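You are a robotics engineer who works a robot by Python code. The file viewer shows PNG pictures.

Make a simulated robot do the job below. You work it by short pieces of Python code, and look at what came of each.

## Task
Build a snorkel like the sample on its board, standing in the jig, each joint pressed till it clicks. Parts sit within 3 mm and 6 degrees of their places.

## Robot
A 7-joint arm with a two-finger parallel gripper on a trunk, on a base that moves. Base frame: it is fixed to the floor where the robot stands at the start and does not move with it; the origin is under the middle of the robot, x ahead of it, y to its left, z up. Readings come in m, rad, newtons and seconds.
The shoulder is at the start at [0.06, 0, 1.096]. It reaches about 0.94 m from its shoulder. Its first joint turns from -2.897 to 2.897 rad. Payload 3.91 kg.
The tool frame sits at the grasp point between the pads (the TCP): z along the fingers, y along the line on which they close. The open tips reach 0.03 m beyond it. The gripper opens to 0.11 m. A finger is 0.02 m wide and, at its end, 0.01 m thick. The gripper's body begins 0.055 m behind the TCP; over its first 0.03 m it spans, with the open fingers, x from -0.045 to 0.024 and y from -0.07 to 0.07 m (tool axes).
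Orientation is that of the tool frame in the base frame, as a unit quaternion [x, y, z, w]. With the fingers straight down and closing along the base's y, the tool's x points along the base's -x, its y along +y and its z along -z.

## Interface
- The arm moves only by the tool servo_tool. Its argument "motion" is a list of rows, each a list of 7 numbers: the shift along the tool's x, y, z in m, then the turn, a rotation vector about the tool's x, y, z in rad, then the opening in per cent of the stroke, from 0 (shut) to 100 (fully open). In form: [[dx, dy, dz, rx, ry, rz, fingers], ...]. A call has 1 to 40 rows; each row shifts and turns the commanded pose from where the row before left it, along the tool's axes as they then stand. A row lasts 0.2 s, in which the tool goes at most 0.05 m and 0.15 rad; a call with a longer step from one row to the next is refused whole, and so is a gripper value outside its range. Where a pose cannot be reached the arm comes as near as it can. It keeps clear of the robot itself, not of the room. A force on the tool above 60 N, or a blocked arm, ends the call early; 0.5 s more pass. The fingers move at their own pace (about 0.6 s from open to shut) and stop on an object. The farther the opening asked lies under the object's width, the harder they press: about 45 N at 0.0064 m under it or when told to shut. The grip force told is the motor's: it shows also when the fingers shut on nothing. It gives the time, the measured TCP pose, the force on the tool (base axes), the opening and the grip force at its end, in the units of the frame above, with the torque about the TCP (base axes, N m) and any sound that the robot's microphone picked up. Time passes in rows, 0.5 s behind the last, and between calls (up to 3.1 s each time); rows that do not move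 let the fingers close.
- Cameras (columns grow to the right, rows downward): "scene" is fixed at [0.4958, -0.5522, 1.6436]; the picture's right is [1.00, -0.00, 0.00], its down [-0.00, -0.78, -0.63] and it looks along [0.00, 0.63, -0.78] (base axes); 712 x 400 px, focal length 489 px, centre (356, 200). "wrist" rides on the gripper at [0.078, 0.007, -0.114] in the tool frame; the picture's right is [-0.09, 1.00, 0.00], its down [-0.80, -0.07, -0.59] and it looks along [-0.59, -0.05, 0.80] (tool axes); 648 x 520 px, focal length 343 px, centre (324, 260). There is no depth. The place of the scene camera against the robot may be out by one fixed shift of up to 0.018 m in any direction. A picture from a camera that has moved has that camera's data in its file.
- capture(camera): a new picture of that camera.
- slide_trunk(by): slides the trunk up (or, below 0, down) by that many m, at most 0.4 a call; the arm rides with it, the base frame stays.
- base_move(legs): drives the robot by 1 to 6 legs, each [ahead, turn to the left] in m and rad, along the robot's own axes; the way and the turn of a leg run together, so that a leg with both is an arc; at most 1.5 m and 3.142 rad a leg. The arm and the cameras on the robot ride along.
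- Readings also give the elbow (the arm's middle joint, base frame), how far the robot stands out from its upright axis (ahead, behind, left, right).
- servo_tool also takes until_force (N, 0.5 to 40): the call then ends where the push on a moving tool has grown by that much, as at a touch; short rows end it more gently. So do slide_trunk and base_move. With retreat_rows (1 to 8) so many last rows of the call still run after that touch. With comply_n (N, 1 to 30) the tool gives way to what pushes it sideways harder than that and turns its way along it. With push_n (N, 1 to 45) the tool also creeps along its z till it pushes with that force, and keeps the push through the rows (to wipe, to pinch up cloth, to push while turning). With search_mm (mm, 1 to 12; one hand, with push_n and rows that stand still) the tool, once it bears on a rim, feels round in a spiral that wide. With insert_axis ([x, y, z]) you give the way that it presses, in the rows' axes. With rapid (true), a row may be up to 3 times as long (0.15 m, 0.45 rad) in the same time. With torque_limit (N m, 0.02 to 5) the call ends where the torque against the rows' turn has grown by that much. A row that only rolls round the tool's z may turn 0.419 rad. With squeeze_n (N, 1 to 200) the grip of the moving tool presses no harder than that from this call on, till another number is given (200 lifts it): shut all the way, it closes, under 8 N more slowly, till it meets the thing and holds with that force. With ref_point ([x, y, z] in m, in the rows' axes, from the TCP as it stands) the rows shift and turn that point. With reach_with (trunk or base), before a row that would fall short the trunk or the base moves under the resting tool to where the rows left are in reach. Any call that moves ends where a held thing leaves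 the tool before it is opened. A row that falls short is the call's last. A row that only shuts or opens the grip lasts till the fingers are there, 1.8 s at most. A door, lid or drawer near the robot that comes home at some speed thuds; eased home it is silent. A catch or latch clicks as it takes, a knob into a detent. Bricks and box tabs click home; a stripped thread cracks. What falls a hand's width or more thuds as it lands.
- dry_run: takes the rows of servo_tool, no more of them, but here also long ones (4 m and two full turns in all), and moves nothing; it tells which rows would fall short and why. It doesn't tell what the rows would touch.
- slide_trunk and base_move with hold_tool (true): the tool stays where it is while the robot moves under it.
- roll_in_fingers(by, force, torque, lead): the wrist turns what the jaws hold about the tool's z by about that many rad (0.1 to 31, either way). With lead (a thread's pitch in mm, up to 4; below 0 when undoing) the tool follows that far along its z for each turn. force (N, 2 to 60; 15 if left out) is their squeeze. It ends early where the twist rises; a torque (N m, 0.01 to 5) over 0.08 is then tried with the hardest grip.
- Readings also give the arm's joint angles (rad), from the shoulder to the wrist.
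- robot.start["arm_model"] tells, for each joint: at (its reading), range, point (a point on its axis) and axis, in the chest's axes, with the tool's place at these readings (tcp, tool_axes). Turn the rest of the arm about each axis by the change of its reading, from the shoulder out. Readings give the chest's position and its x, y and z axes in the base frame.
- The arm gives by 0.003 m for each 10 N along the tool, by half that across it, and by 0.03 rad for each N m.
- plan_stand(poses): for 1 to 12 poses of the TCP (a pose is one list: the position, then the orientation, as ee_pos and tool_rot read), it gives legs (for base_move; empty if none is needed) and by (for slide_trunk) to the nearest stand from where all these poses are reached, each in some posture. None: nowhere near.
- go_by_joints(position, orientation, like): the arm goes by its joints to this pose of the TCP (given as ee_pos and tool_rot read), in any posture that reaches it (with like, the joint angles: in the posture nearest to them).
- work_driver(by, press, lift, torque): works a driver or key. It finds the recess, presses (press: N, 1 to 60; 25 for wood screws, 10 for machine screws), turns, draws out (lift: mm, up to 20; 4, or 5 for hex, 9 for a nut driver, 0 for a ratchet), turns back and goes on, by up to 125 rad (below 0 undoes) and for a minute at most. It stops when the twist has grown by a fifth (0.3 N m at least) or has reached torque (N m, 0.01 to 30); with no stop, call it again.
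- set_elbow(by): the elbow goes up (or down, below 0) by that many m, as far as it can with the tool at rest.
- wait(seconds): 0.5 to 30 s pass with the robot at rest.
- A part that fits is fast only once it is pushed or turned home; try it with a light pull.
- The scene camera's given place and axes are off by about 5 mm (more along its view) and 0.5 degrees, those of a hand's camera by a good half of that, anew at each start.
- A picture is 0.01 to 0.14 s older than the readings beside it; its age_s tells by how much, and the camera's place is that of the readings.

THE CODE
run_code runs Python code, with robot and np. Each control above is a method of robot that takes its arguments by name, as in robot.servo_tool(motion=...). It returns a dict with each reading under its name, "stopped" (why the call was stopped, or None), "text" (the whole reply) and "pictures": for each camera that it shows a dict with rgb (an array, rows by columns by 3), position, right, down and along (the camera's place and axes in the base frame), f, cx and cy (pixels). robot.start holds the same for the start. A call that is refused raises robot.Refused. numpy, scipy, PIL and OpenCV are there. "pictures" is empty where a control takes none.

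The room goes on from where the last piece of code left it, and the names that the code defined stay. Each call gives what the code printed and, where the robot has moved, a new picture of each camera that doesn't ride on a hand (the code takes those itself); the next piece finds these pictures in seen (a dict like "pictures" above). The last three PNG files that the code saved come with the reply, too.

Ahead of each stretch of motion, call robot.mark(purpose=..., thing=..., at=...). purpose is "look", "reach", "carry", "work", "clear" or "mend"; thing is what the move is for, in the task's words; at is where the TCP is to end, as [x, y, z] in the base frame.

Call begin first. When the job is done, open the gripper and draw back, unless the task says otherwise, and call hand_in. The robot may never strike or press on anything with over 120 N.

Request:
begin()

```text
The code runs in /workdir/runs/start0.
clock: 0.0
ee_pos: [0.2512, -0.2421, 1.1528]
tool_rot: [-0.001, 1.0, 0.001, 0.0]
force: [-0.2, 0.3, 0.5]
ft_torque: [0.01, 0.01, -0.02]
grip_width: 0.1099
gripper_force: 0.1
joint angles: [-0.058, -0.25, -0.822, 2.182, -0.201, 1.14, -0.663]
elbow: [-0.0079, -0.0317, 1.4687]
trunk travel left (down, up): [-0.541, 0.069]
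robot x, y, heading: [0.0008, -0.0023, 0.001]
stands out: [0.306, 0.25, 0.258, 0.313]
chest position: [0.0007, 0.0007, 1.0954]
chest axes: [[1.0, 0.0, 0.0], [0.0, 1.0, 0.0], [0.0, 0.0, 1.0]]
at 0 s; pictures: scene
```

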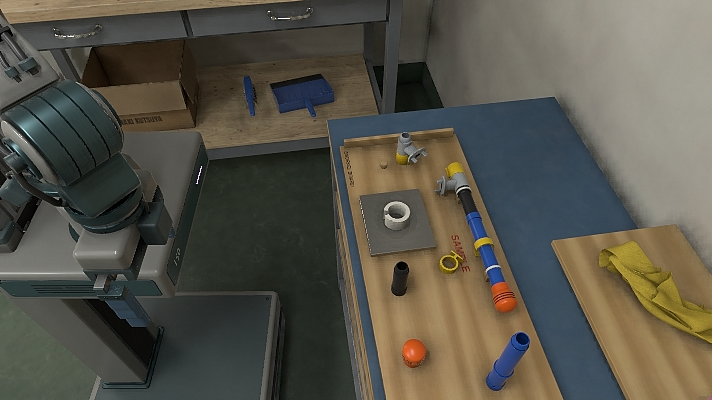

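```python
from PIL import Image
import cv2
print(robot.start.keys())
print(robot.start['arm_model'])
s=robot.capture(camera='scene'); w=robot.capture(camera='wrist')
S=s['pictures']['scene']; W=w['pictures']['wrist']
for P in (S,W): print({k:v for k,v in P.items() if k!='rgb'})
def crop(P,box,k,name):
    im=Image.fromarray(P['rgb']).crop(box); im=im.resize((im.width*k,im.height*k),Image.LANCZOS); im.save(name)
crop(S,(330,110,560,270),6,'a.png'); crop(S,(350,240,580,400),6,'b.png'); crop(W,(0,0,648,520),2,'c.png')
```

```text
dict_keys(['stopped', 'text', 'clock', 'ee_pos', 'tool_rot', 'force', 'ft_torque', 'grip_width', 'gripper_force', 'joint angles', 'elbow', 'trunk travel left (down, up)', 'robot x, y, heading', 'stands out', 'chest position', 'chest axes', 'pictures', 'arm_model'])
{'at': [-0.05777, -0.24958, -0.82205, 2.18201, -0.20054, 1.13918, -0.66357], 'range': [[-2.86234, 2.86234], [-1.46608, 2.05949], [-2.56563, 2.56563], [0.03491, 2.56563], [-2.86234, 2.86234], [-2.00713, 2.00713], [-3.00197, 3.00197]], 'point': [[0.06, 0.0, -0.1599], [0.06, 0.0, 0.0001], [0.0319, -0.0016, 0.1105], [-0.0072, -0.0316, 0.3746], [0.0805, -0.1098, 0.3614], [0.2508, -0.243, 0.2618], [0.2508, -0.2429, 0.1918]], 'axis': [[0.0, 0.0, -1.0], [-0.0578, 0.9983, 0.0], [-0.2466, -0.0143, 0.969], [0.6694, 0.7206, 0.1809], [0.7154, -0.5595, -0.4185], [0.6161, 0.7877, 0.0], [-0.0001, 0.0001, -1.0]], 'slides': [False, False, False, False, False, False, False], 'tcp': [0.2508, -0.2429, 0.0568], 'tool_axes': [[-1.0, 0.0001, 0.0001], [0.0001, 1.0, 0.0001], [-0.0001, 0.0001, -1.0]]}
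{'position': array([ 0.4958, -0.5522,  1.6436]), 'right': array([ 1.e+00, -8.e-04,  0.e+00]), 'down': array([-6.000e-04, -7.799e-01, -6.259e-01]), 'along': array([ 5.000e-04,  6.259e-01, -7.799e-01]), 'f': 488.8, 'cx': 356.0, 'cy': 200.0, 'age_s': 0.028}
{'position': array([ 0.1723, -0.2356,  1.266 ]), 'right': array([ 8.850e-02,  9.961e-01, -1.000e-04]), 'down': array([ 0.8005, -0.0711,  0.5951]), 'along': array([ 0.5927, -0.0528, -0.8037]), 'f': 343.2, 'cx': 324.0, 'cy': 260.0, 'age_s': 0.036}
at 0 s; pictures: a.png, b.png, c.png
```

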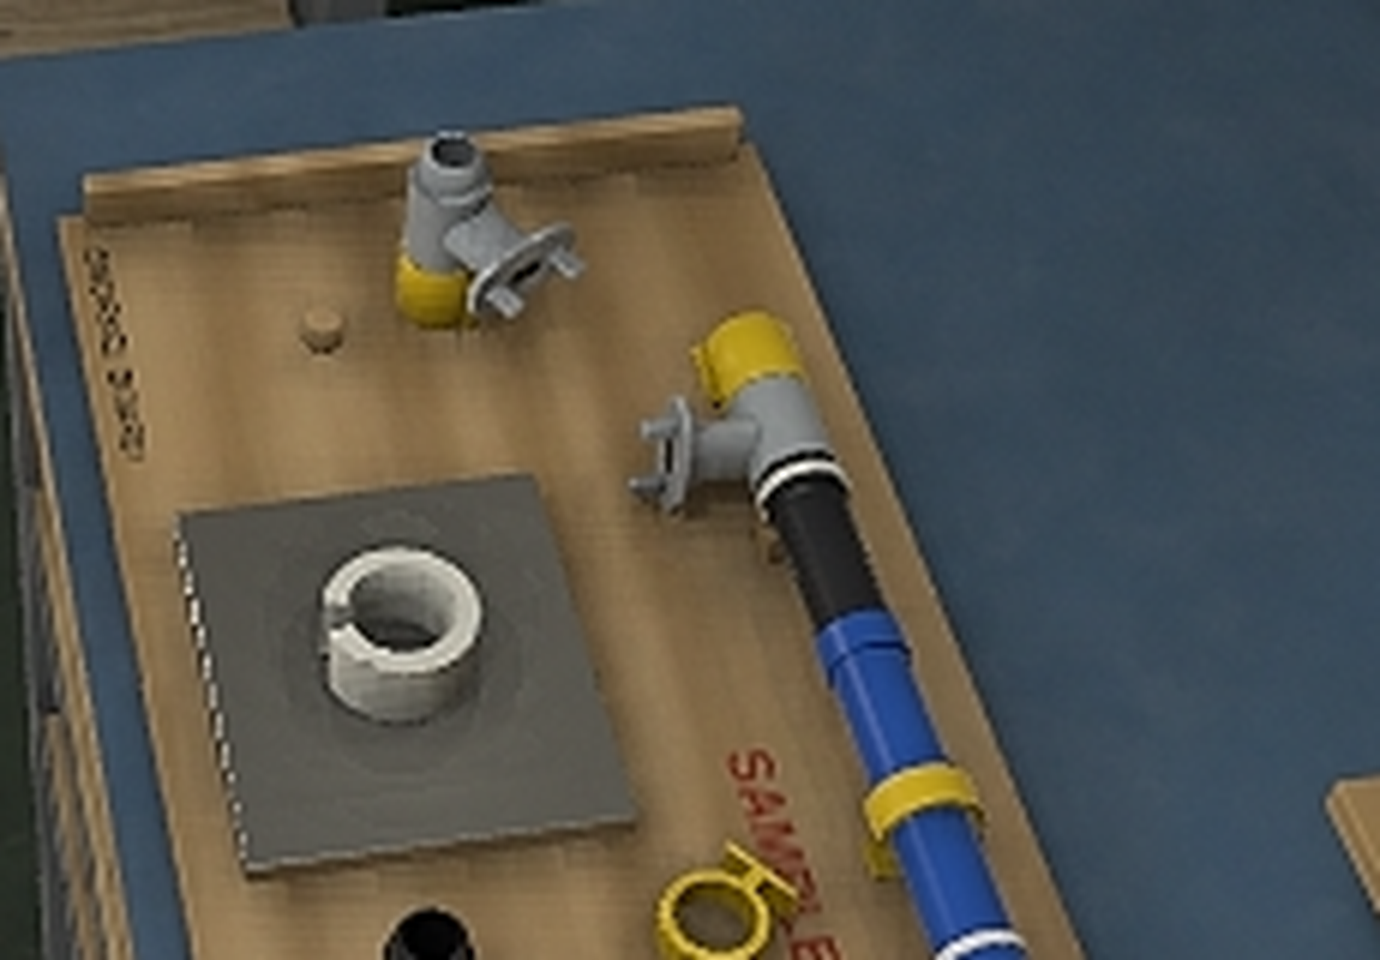

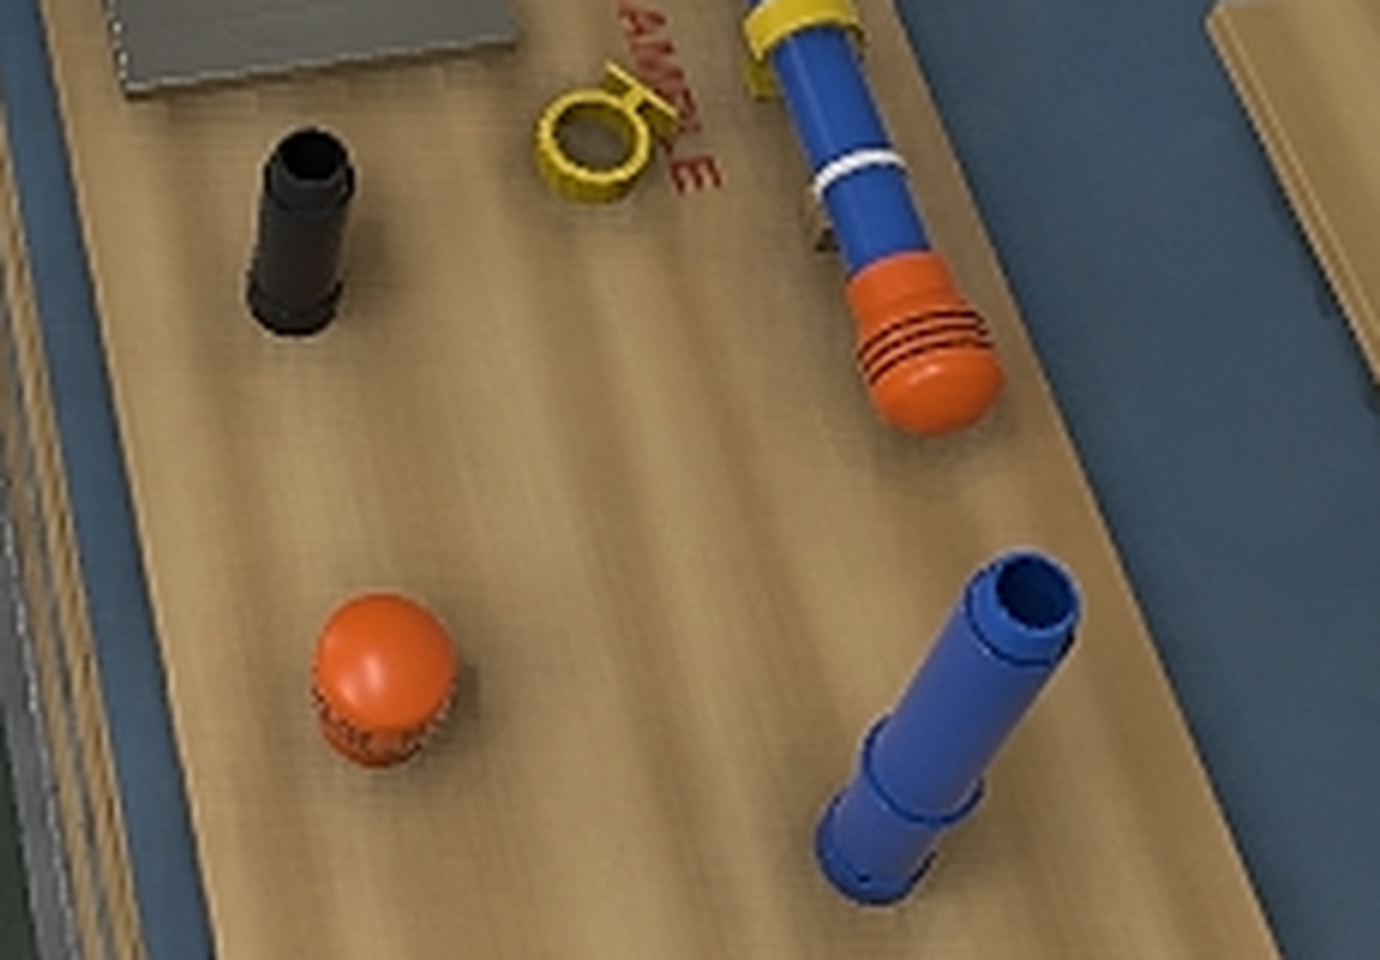

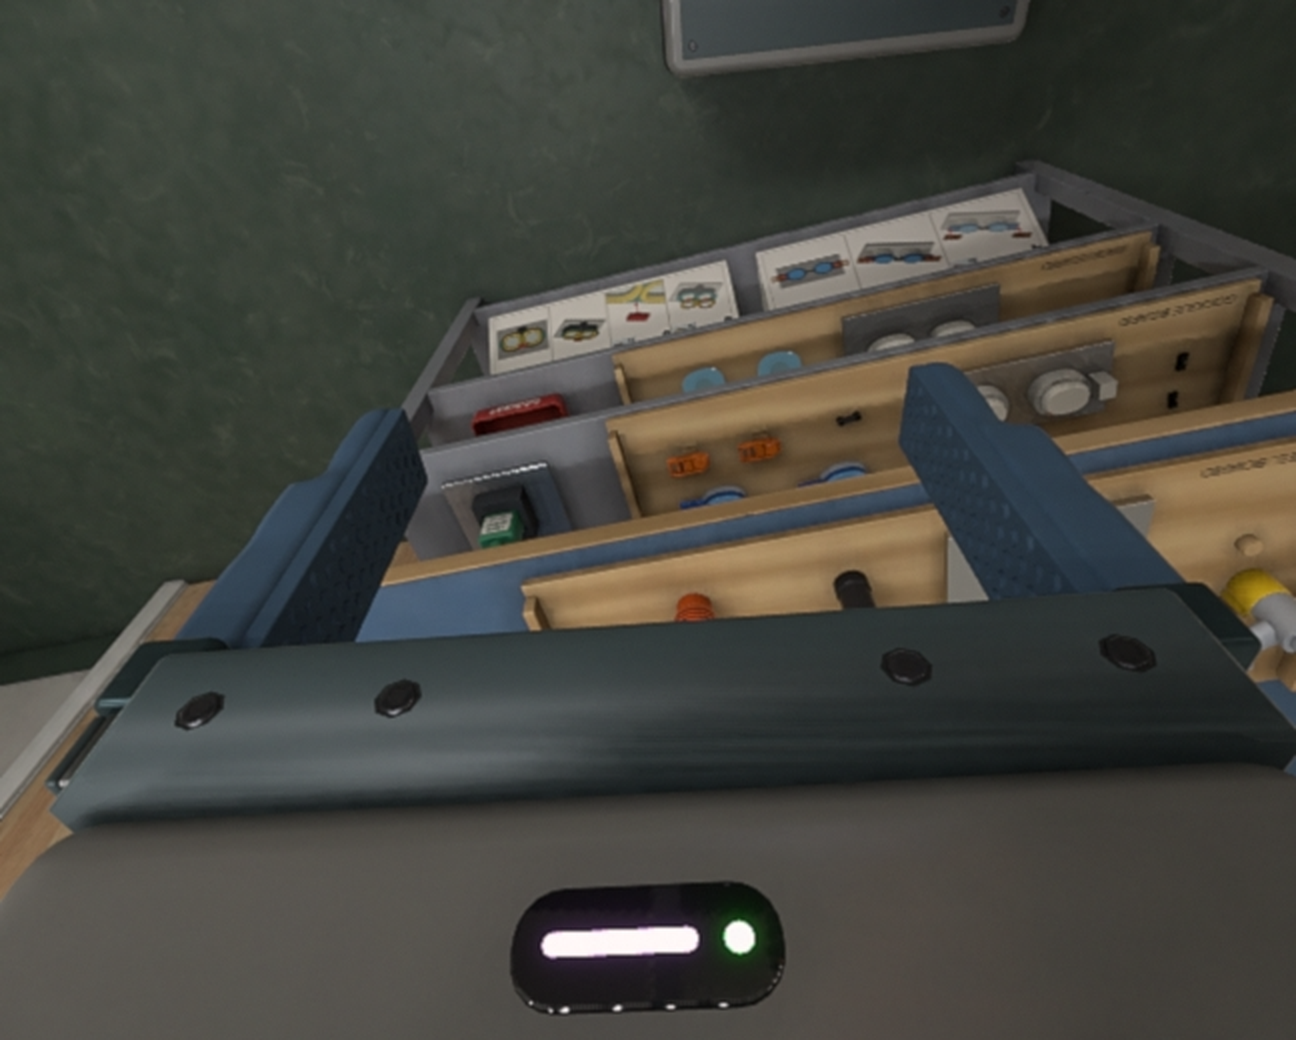

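```python
from scipy.spatial.transform import Rotation as Rot
np.set_printoptions(precision=4,suppress=True,linewidth=150)
def ray(P,u,v):
    d=P['along']+P['right']*(u-P['cx'])/P['f']+P['down']*(v-P['cy'])/P['f']
    return np.array(P['position']),d/np.linalg.norm(d)
def onz(P,u,v,z):
    o,d=ray(P,u,v); return o+d*(z-o[2])/d[2]
def proj(P,X):
    X=np.asarray(X,float)-P['position']; z=X@P['along']
    return np.stack([P['cx']+P['f']*(X@P['right'])/z,P['cy']+P['f']*(X@P['down'])/z],-1)
def tri(*obs):
    A=np.zeros((3,3));b=np.zeros(3)
    for P,u,v in obs:
        o,d=ray(P,u,v);M=np.eye(3)-np.outer(d,d);A+=M;b+=M@o
    X=np.linalg.solve(A,b)
    return X,[np.round(proj(P,X)-[u,v],1) for P,u,v in obs]
print('peg',tri((S,330+322/6,110+325/6),(W,1249/2,545/2)))
print('plate corner',tri((S,330+180/6,110+515/6),(W,1152/2,498/2)))
print('black base',tri((S,350+295/6,240+295/6),(W,851/2,588/2)))
S0,W0=S,W
crop(W,(440,200,648,340),6,'a.png'); crop(W,(240,230,480,330),6,'b.png'); crop(S,(0,0,712,400),2,'c.png')
```

```text
peg (array([0.5588, 0.2113, 0.8308]), [array([-0.2, -2.3]), array([-4.2, -1. ])])
plate corner (array([0.5049, 0.1188, 0.8299]), [array([-0. , -2.3]), array([-3.8, -1. ])])
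black base (array([ 0.5785, -0.104 ,  0.828 ]), [array([ 0.7, -3.4]), array([-3.6, -1.7])])
at 0 s; pictures: a.png, b.png, c.png
```

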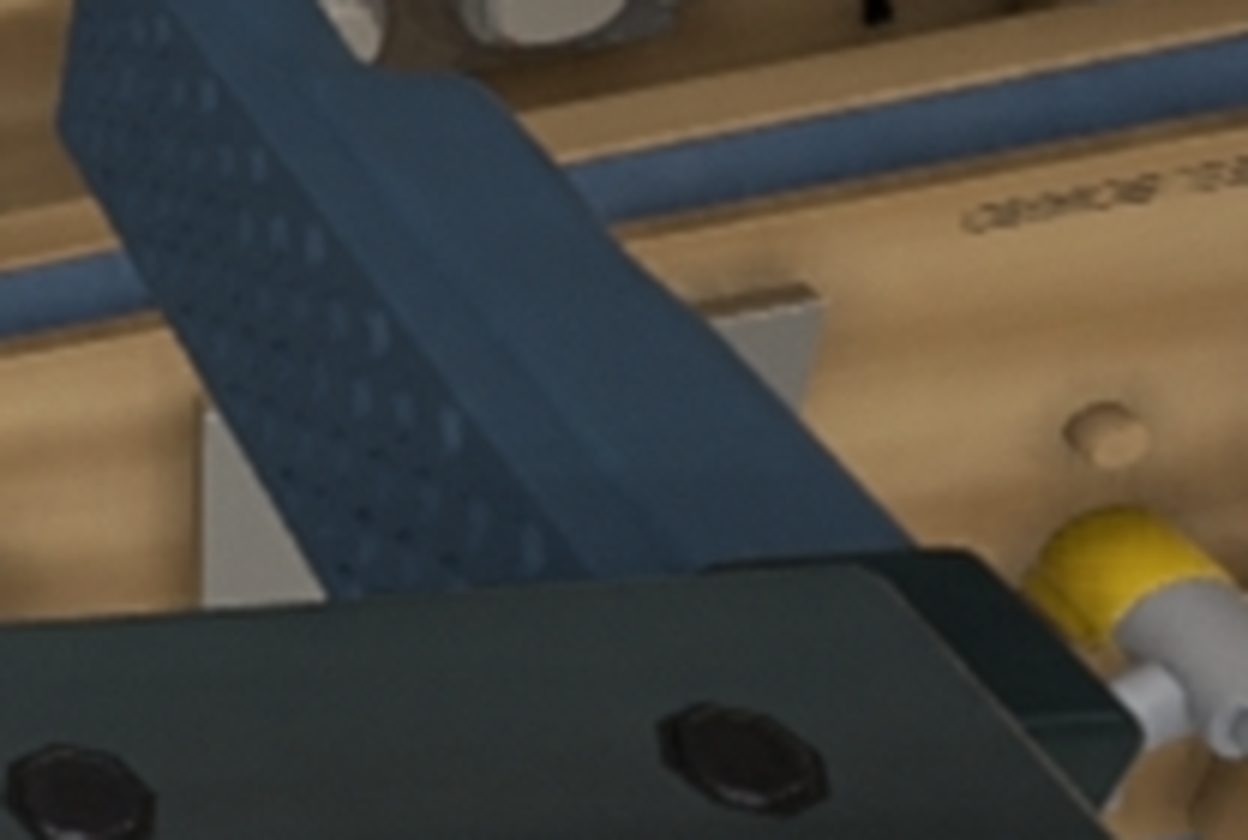

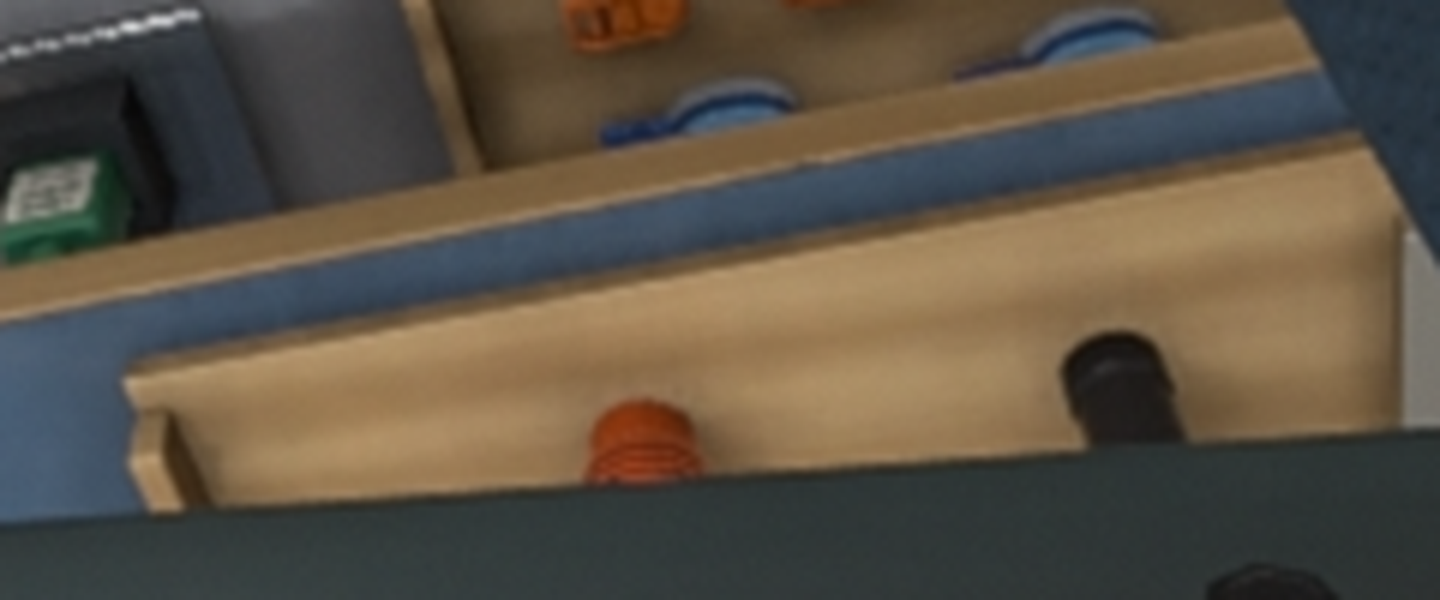

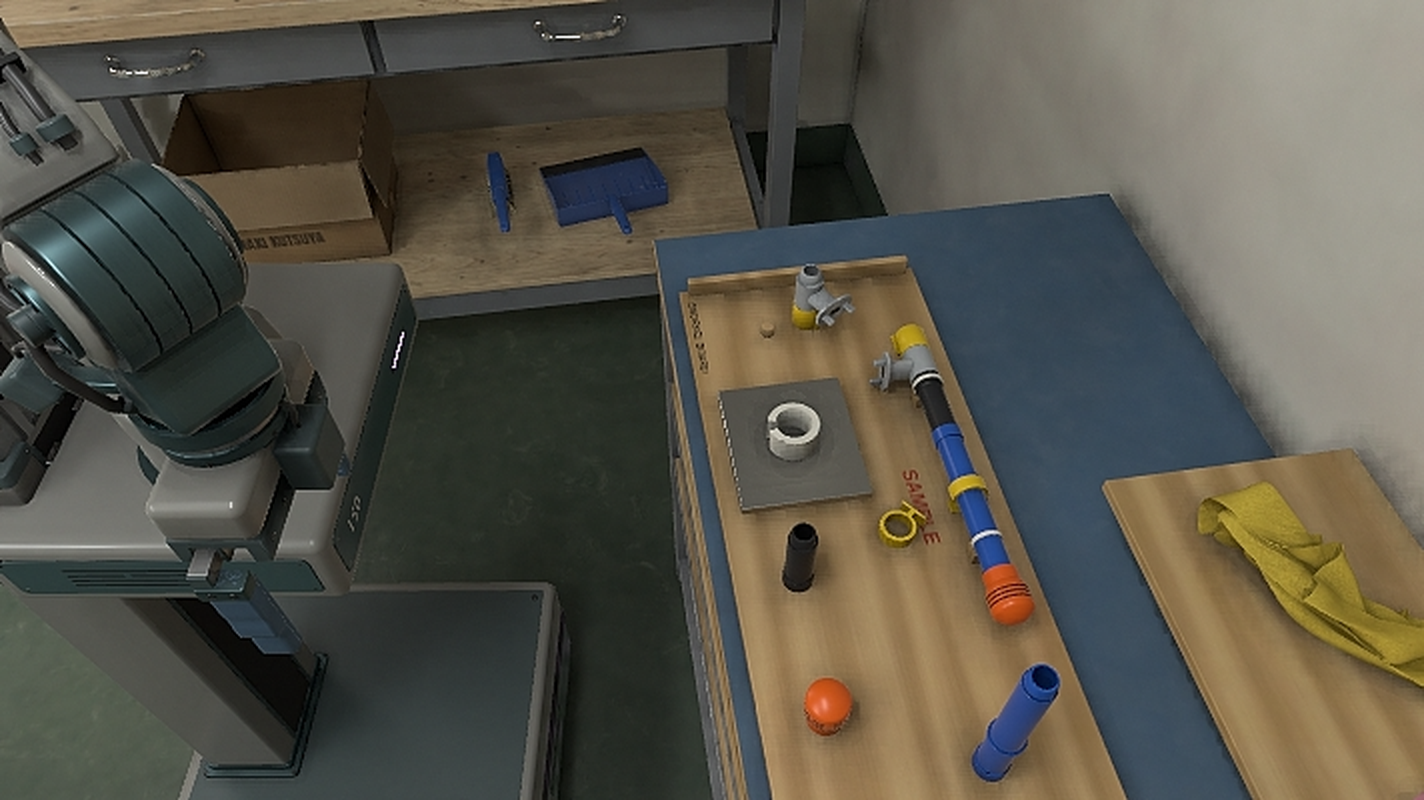

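```python
zb=0.822
def A(u,v): return (330+u/6,110+v/6)
def B(u,v): return (350+u/6,240+v/6)
def height(P,base,uv):
    zs=np.linspace(base[2],base[2]+0.3,601)
    pts=np.stack([np.full_like(zs,base[0]),np.full_like(zs,base[1]),zs],1)
    e=np.linalg.norm(proj(P,pts)-uv,axis=1);i=e.argmin();return zs[i]-base[2],e[i]
for n,b,t in [('mouth',A(435,297),A(453,150)),('jig',A(402,665),A(402,600)),('black',B(295,295),B(312,155)),('blue',B(872,855),B(1032,592)),('orange',B(378,715),B(385,650)),('clip',B(592,160),B(594,135))]:
    p=onz(S,*b,zb);print(n,p,height(S,p,t))
for n,uv in [('cap0',A(745,330)),('cap1',A(765,392)),('mouthaxis',A(780,440)),('blk0',A(800,480)),('blue0',A(858,632)),('clip',A(922,805)),('or0',B(893,275)),('or1',B(940,420))]:
    print(n,onz(S,*uv,0.855))
for uv in [A(180,515),A(535,475),A(637,820),A(248,868)]: print(onz(S,*uv,0.828))
crop(S,(385,120,445,180),16,'a.png');crop(S,(425,150,485,210),16,'b.png');crop(S,(430,225,510,290),14,'c.png')
```

```text
mouth [0.6038 0.227  0.822 ] (np.float64(0.07750000000000001), np.float64(0.36978102926015105))
jig [0.5817 0.0514 0.822 ] (np.float64(0.03649999999999998), np.float64(1.1892971167367743))
black [ 0.5773 -0.1078  0.822 ] (np.float64(0.08399999999999996), np.float64(0.48699298437099636))
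blue [ 0.7271 -0.2811  0.822 ] (np.float64(0.17599999999999993), np.float64(2.0464598320397274))
orange [ 0.5934 -0.2416  0.822 ] (np.float64(0.04600000000000004), np.float64(1.4442937842196417))
clip [ 0.6762 -0.059   0.822 ] (np.float64(0.014499999999999957), np.float64(0.8224483439290603))
cap0 [0.7118 0.179  0.855 ]
cap1 [0.7152 0.1487 0.855 ]
mouthaxis [0.7175 0.126  0.855 ]
blk0 [0.7221 0.1075 0.855 ]
blue0 [0.7324 0.0408 0.855 ]
clip [ 0.7425 -0.0287  0.855 ]
or0 [ 0.7551 -0.1191  0.855 ]
or1 [ 0.7601 -0.1667  0.855 ]
[0.5049 0.1139 0.828 ]
[0.6339 0.1325 0.828 ]
[ 0.6555 -0.0167  0.828 ]
[ 0.5263 -0.0353  0.828 ]
at 0 s; pictures: a.png, b.png, c.png
```

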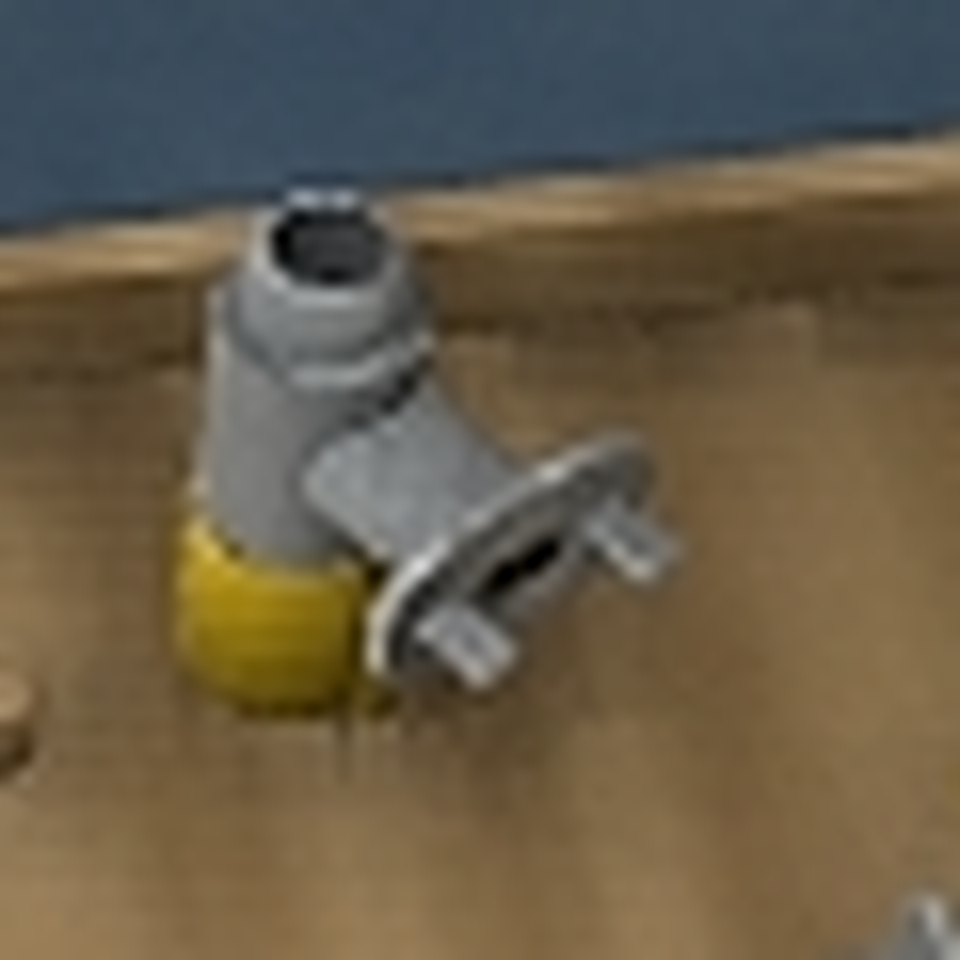

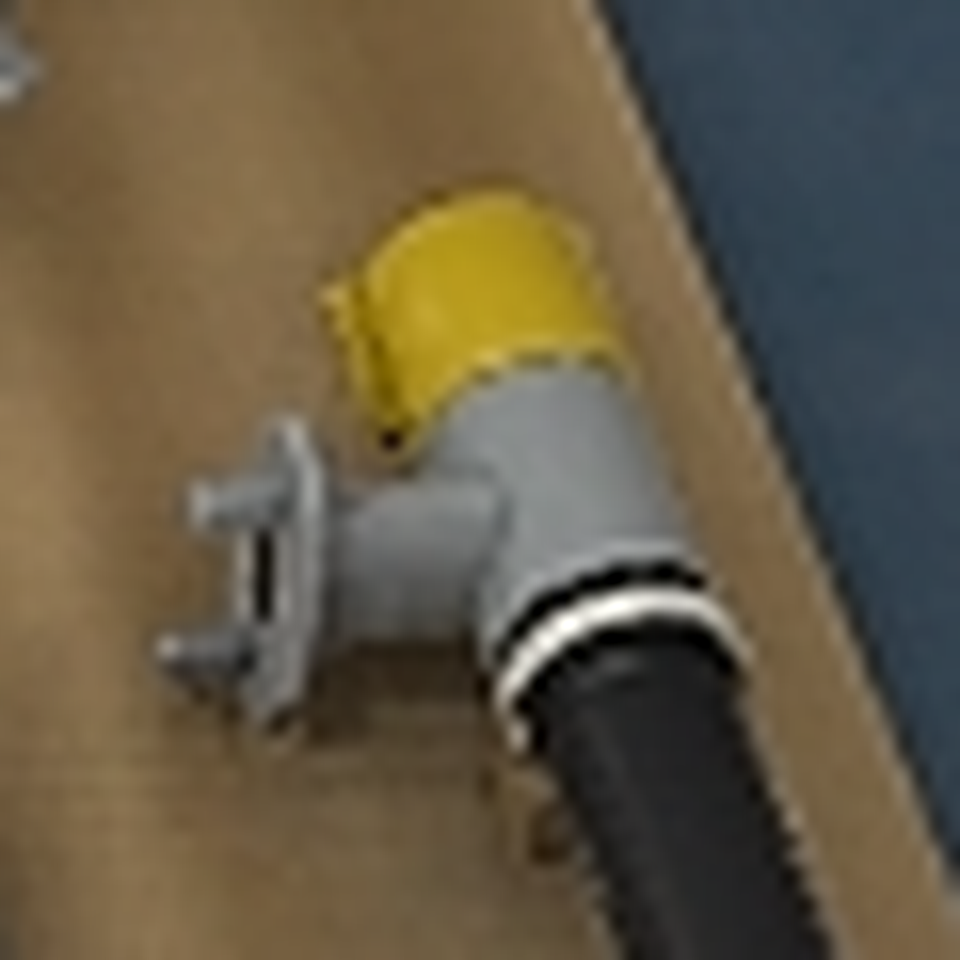

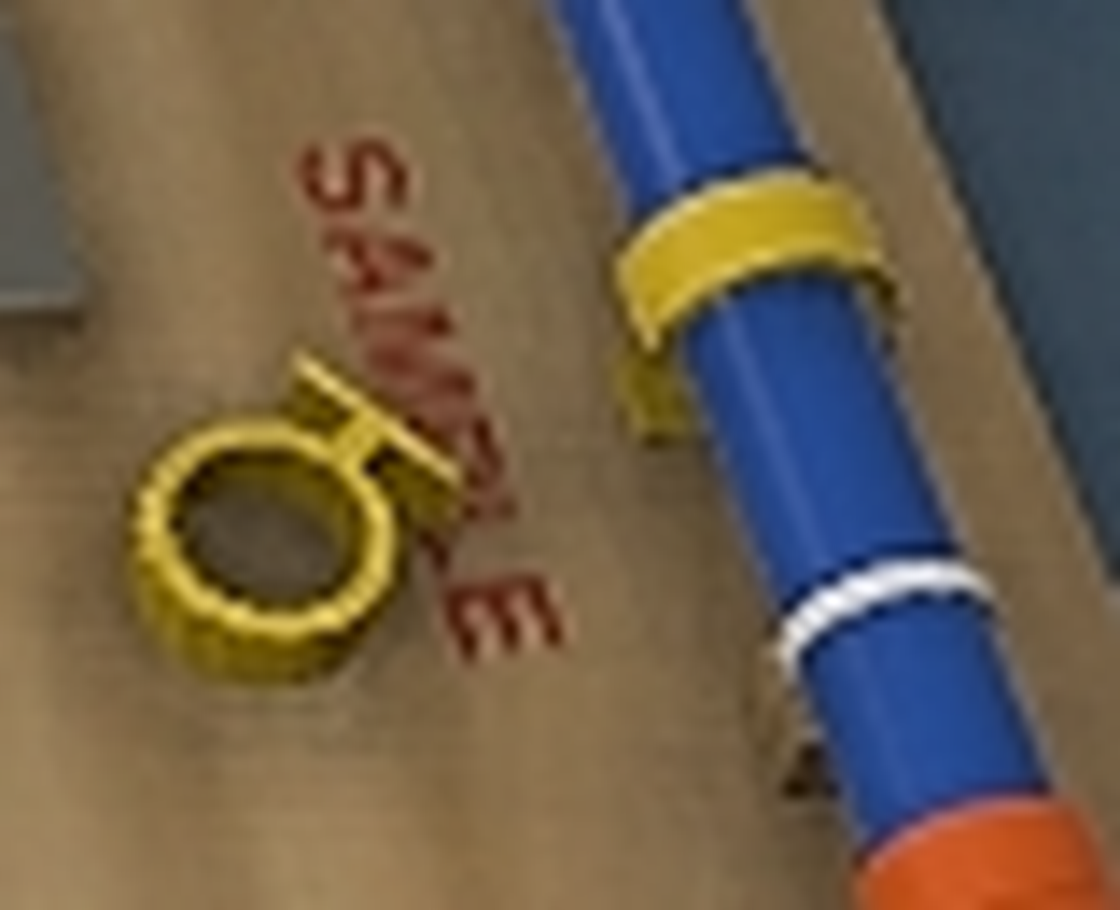

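```python
from scipy.spatial.transform import Slerp
from scipy.interpolate import CubicSpline
def C(u,v): return (385+u/16,120+v/16)
l1=onz(S,*C(470,650),0.872);l2=onz(S,*C(632,542),0.872);d=l2-l1;print(l1,l2,np.degrees(np.arctan2(d[1],d[0]))-90)
m=(l1+l2)/2-[0.6038,0.227,0];print(np.degrees(np.arctan2(m[1],m[0])))
def ori(psi,tilt=0):
    p=np.radians(psi);x=np.array([np.cos(p),np.sin(p),0]);z=np.array([0,0,-1.]);y=np.cross(z,x)
    return Rot.from_matrix(np.stack([x,y,z],1))*Rot.from_rotvec([0,np.radians(tilt),0])
last=robot.start
state={'g':100.}
def pose(r=None):
    r=r or last; return np.array(r['ee_pos']),Rot.from_quat(r['tool_rot'])
def plan(wps,g=None,v=0.035,w=0.12,start=None,nmin=2):
    """wps: list of (pos,Rot). smooth path through them, eased at both ends."""
    p0,R0=start or pose()
    ps=[p0]+[np.array(a,float) for a,_ in wps];Rs=[R0]+[b for _,b in wps]
    L=[0]
    for i in range(1,len(ps)):
        L.append(L[-1]+max(np.linalg.norm(ps[i]-ps[i-1])/v,(Rs[i-1].inv()*Rs[i]).magnitude()/w,1e-3))
    L=np.array(L);sl=Slerp(L,Rot.concatenate(Rs));ps=np.array(ps)
    from scipy.interpolate import PchipInterpolator
    f=PchipInterpolator(L,ps) if len(ps)>2 else (lambda t:np.array([np.interp(t,L,ps[:,k]) for k in range(3)]).T)
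    n=max(nmin,int(np.ceil(L[-1]))+2)
    while True:
        wt=np.minimum(1,np.minimum(np.arange(n)+1,n-np.arange(n))/3.);t=np.concatenate([[0],np.cumsum(wt)]);t=t/t[-1]*L[-1];t[-1]=L[-1]
        P=f(t);Q=sl(np.clip(t,0,L[-1]));g0=state['g'];g1=g0 if g is None else g
        rows=[[*Q[i].inv().apply(P[i+1]-P[i]),*(Q[i].inv()*Q[i+1]).as_rotvec(),g0+(g1-g0)*min(1,(i+1)/max(1,0.6*n))] for i in range(n)]
        a=np.array(rows)
        if np.linalg.norm(a[:,:3],axis=1).max()<0.049 and np.linalg.norm(a[:,3:6],axis=1).max()<0.148: break
        n+=1
    return [[float(x) for x in r] for r in rows]
def servo(rows,show=True,**k):
    global last
    last=robot.servo_tool(motion=rows,**k);state['g']=rows[-1][6]
    if show: print(last['text'])
    return last
def go(wps,g=None,v=0.035,w=0.12,show=True,**k): return servo(plan(wps,g,v,w),show,**k)
views={}
def snap(name,k=2,save='c.png'):
    r=robot.capture(camera='wrist');P=r['pictures']['wrist'];P=dict(P);P['tcp']=pose();views[name]=P
    if save: crop(P,(0,0,648,520),k,save)
    return P
W0=dict(W0);W0['tcp']=pose();views['w0']=W0
rows=plan([([0.52,-0.08,1.06],ori(215)),([0.60,0.12,1.0],ori(270)),([0.604,0.227,0.96],ori(305)),([0.604,0.227,0.89],ori(305))])
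print(len(rows));print(robot.dry_run(motion=rows)['text'])
```

```text
[0.6227 0.1762 0.872 ] [0.6464 0.1964 0.872 ] -49.50004854886288
-52.918362284929145
27
every row is in reach
at 0 s; pictures: scene
```

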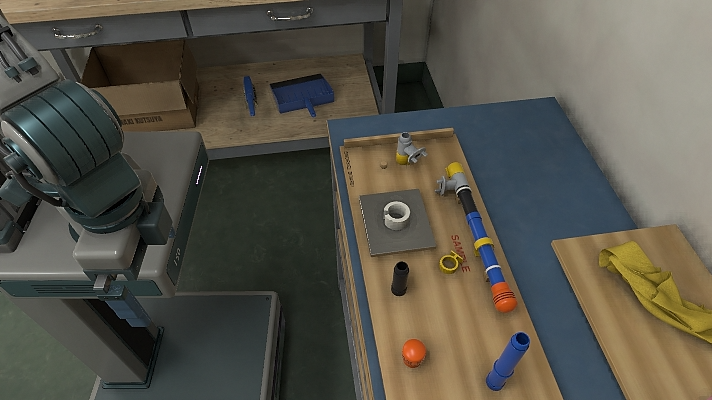

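```python
robot.mark(purpose='reach',thing='mouthpiece',at=[0.604,0.227,0.89])
go([([0.575,-0.06,1.04],ori(205))])
P=snap('w1')
```

```text
clock: 3.6
ee_pos: [0.5754, -0.0617, 1.0398]
tool_rot: [-0.215, 0.977, 0.001, -0.001]
force: [-0.3, 0.4, 0.9]
ft_torque: [0.0, 0.02, -0.03]
grip_width: 0.1099
gripper_force: 0.1
joint angles: [-0.246, 0.531, -0.497, 1.695, 0.293, 0.991, -0.789]
elbow: [0.2775, 0.0353, 1.4055]
joints allow a turn about the tool's z of: [4.363, -3.316]
trunk travel left (down, up): [-0.541, 0.069]
robot x, y, heading: [0.0008, -0.0023, 0.001]
stands out: [0.63, 0.25, 0.258, 0.258]
chest position: [0.0008, 0.0006, 1.0954]
chest axes: [[1.0, 0.0, -0.0001], [0.0, 1.0, 0.0002], [0.0001, -0.0002, 1.0]]
at 4 s; pictures: scene, c.png
```

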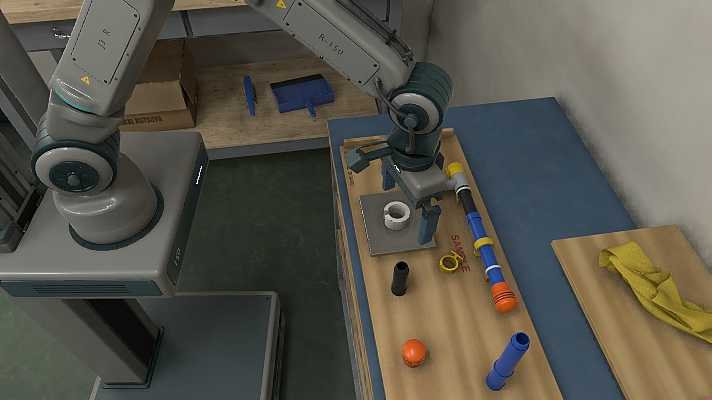

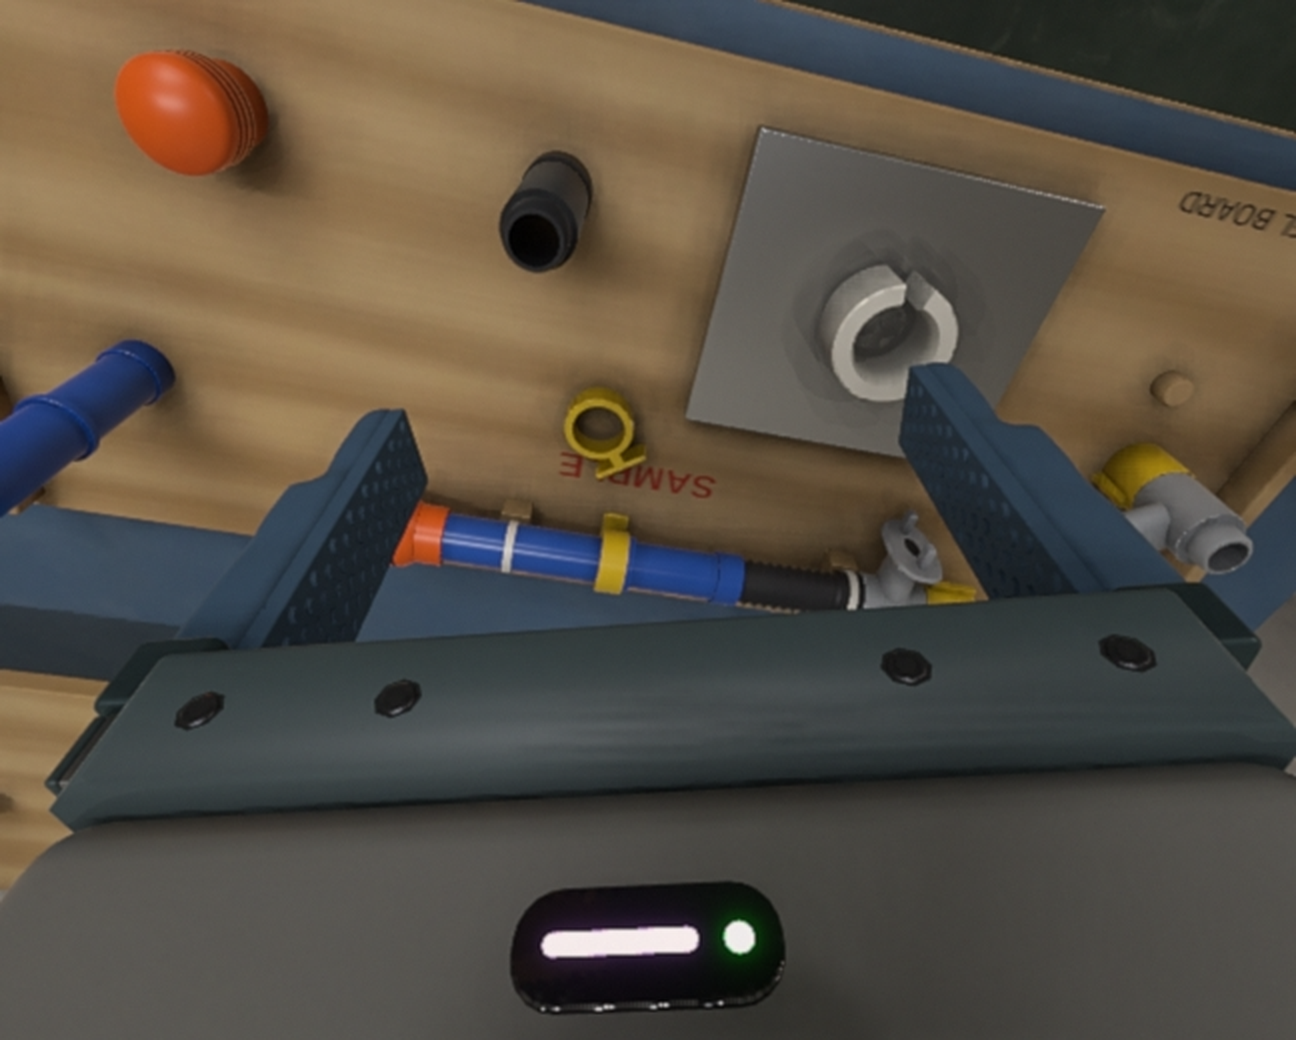

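```python
S1=seen['scene'];last1=last
go([([0.598,0.085,1.0],ori(258))])
P=snap('w2')
crop(views['w1'],(180,220,500,320),5,'a.png')
```

```text
clock: 6.0
ee_pos: [0.5986, 0.0864, 0.9986]
tool_rot: [-0.629, 0.778, -0.003, 0.0]
force: [-0.3, 0.7, -1.0]
ft_torque: [-0.01, -0.01, 0.04]
grip_width: 0.1099
gripper_force: 0.0
joint angles: [-0.33, 0.611, -0.241, 1.634, 0.162, 0.916, -1.326]
elbow: [0.2969, 0.0716, 1.3879]
joints allow a turn about the tool's z of: [5.061, -2.618]
trunk travel left (down, up): [-0.541, 0.069]
robot x, y, heading: [0.0008, -0.0023, 0.001]
stands out: [0.669, 0.25, 0.258, 0.258]
chest position: [-0.0001, 0.0012, 1.0966]
chest axes: [[1.0, 0.0, -0.0001], [0.0, 1.0, -0.0002], [0.0001, 0.0002, 1.0]]
at 6 s; pictures: scene, c.png, a.png
```

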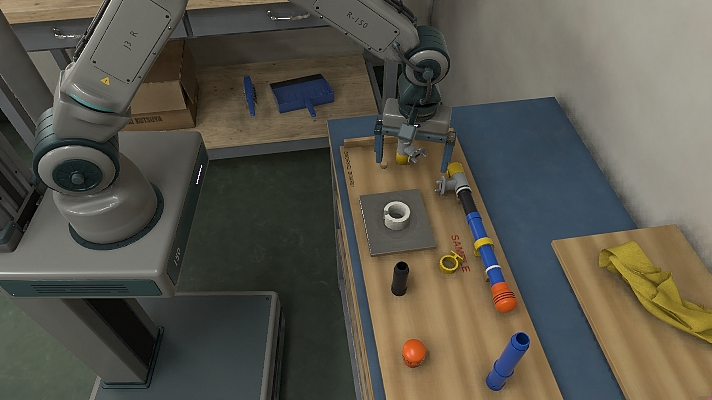

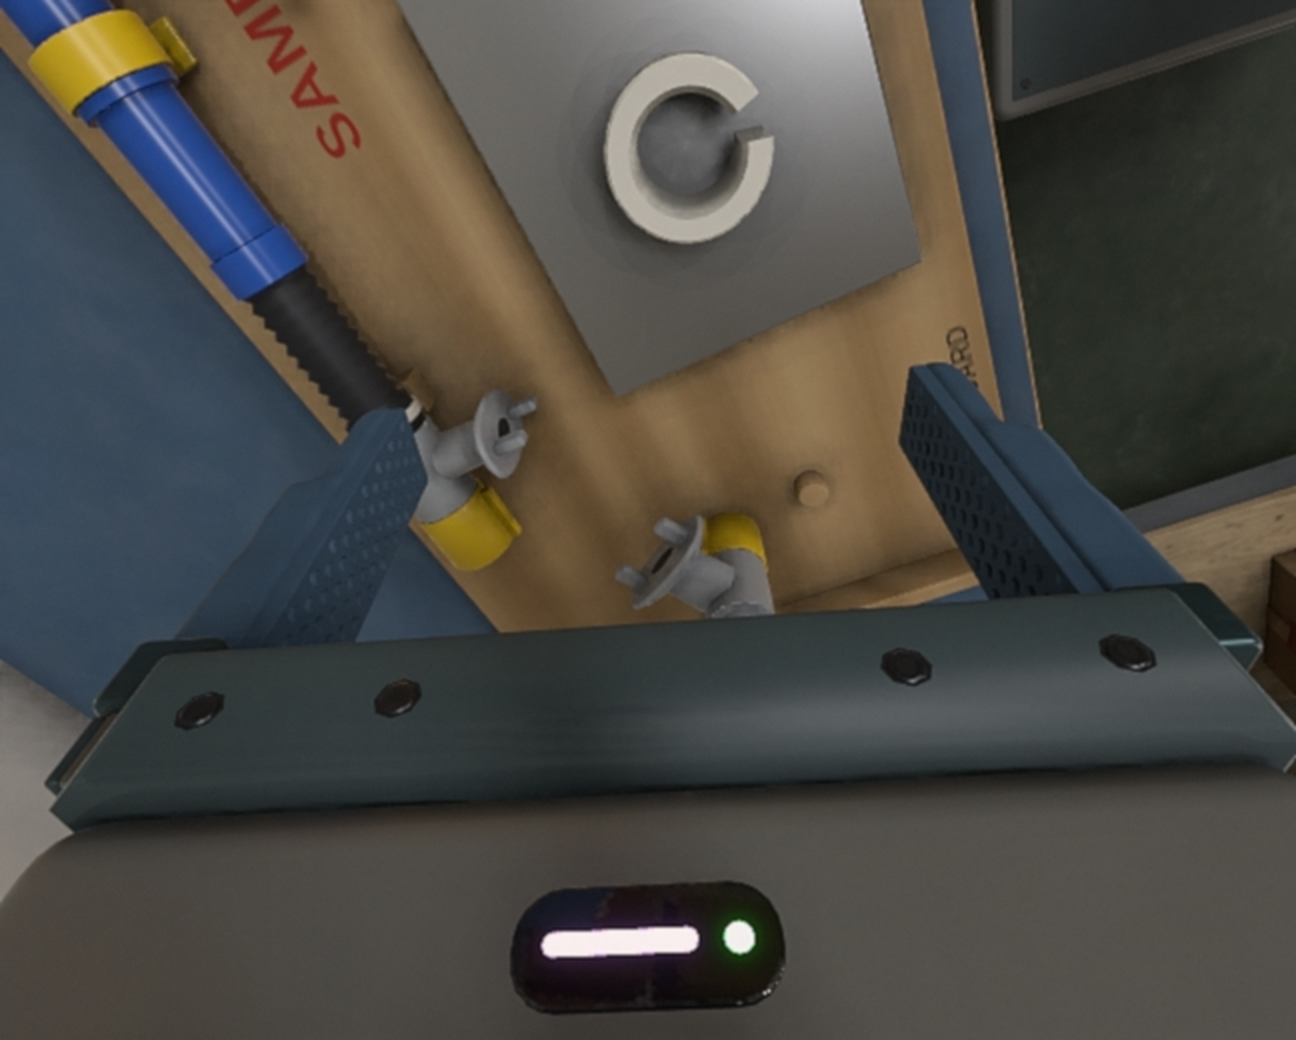

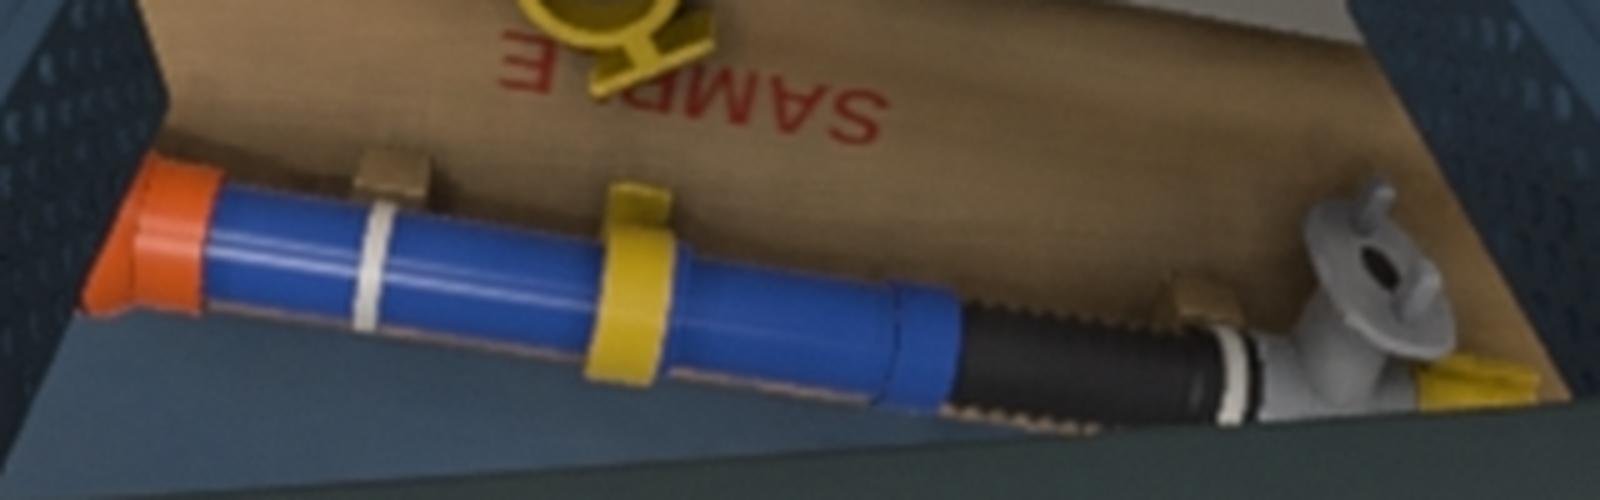

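```python
S2=seen['scene'];last2=last
W1,W2=views['w1'],views['w2']
print('peg',tri((W1,1176/2,389/2),(W2,813/2,492/2)),tri((W1,1176/2,389/2),(W2,813/2,492/2),(S,*A(322,322))))
print('corner NW',tri((W1,1103/2,208/2),(W2,920/2,261/2)))
print('jig',tri((W1,895/2,339/2),(W2,689/2,150/2)))
print('mouth top',tri((W1,1229/2,555/2),(S,*C(328,243))))
print('black top',tri((W1,534/2,240/2),(S,*B(312,155))))
print('clip top',tri((W1,599/2,428/2),(S,*B(594,135))))
l1=onz(W2,666/2,528/2,0.872);l2=onz(W2,624/2,575/2,0.872);d=l2-l1;print(l1,l2,np.degrees(np.arctan2(d[1],d[0]))-90)
crop(W2,(280,10,410,140),8,'a.png');crop(W1,(390,110,500,220),9,'b.png')
```

```text
peg (array([0.555 , 0.2116, 0.8362]), [array([ 0.2, -0. ]), array([-0.1, -0.1])]) (array([0.5567, 0.215 , 0.8282]), [array([-3.3, -1. ]), array([-2.8, -1.5]), array([-1.3, -2.2])])
corner NW (array([0.4993, 0.1135, 0.8416]), [array([ 0.2, -0. ]), array([-0.2, -0.1])])
jig (array([0.5732, 0.0478, 0.8691]), [array([-1.4,  0.7]), array([1.7, 0.7])])
mouth top (array([0.6001, 0.2177, 0.9129]), [array([-6.7, -0.2]), array([-1.3, -1.7])])
black top (array([ 0.5765, -0.1051,  0.9013]), [array([-0. ,  0.9]), array([-0.3,  0.1])])
clip top (array([ 0.6768, -0.0542,  0.8304]), [array([-0.2, -0.7]), array([ 0.3, -0.3])])
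[0.6222 0.186  0.872 ] [0.6484 0.2064 0.872 ] -52.06835693238533
at 6 s; pictures: a.png, b.png
```

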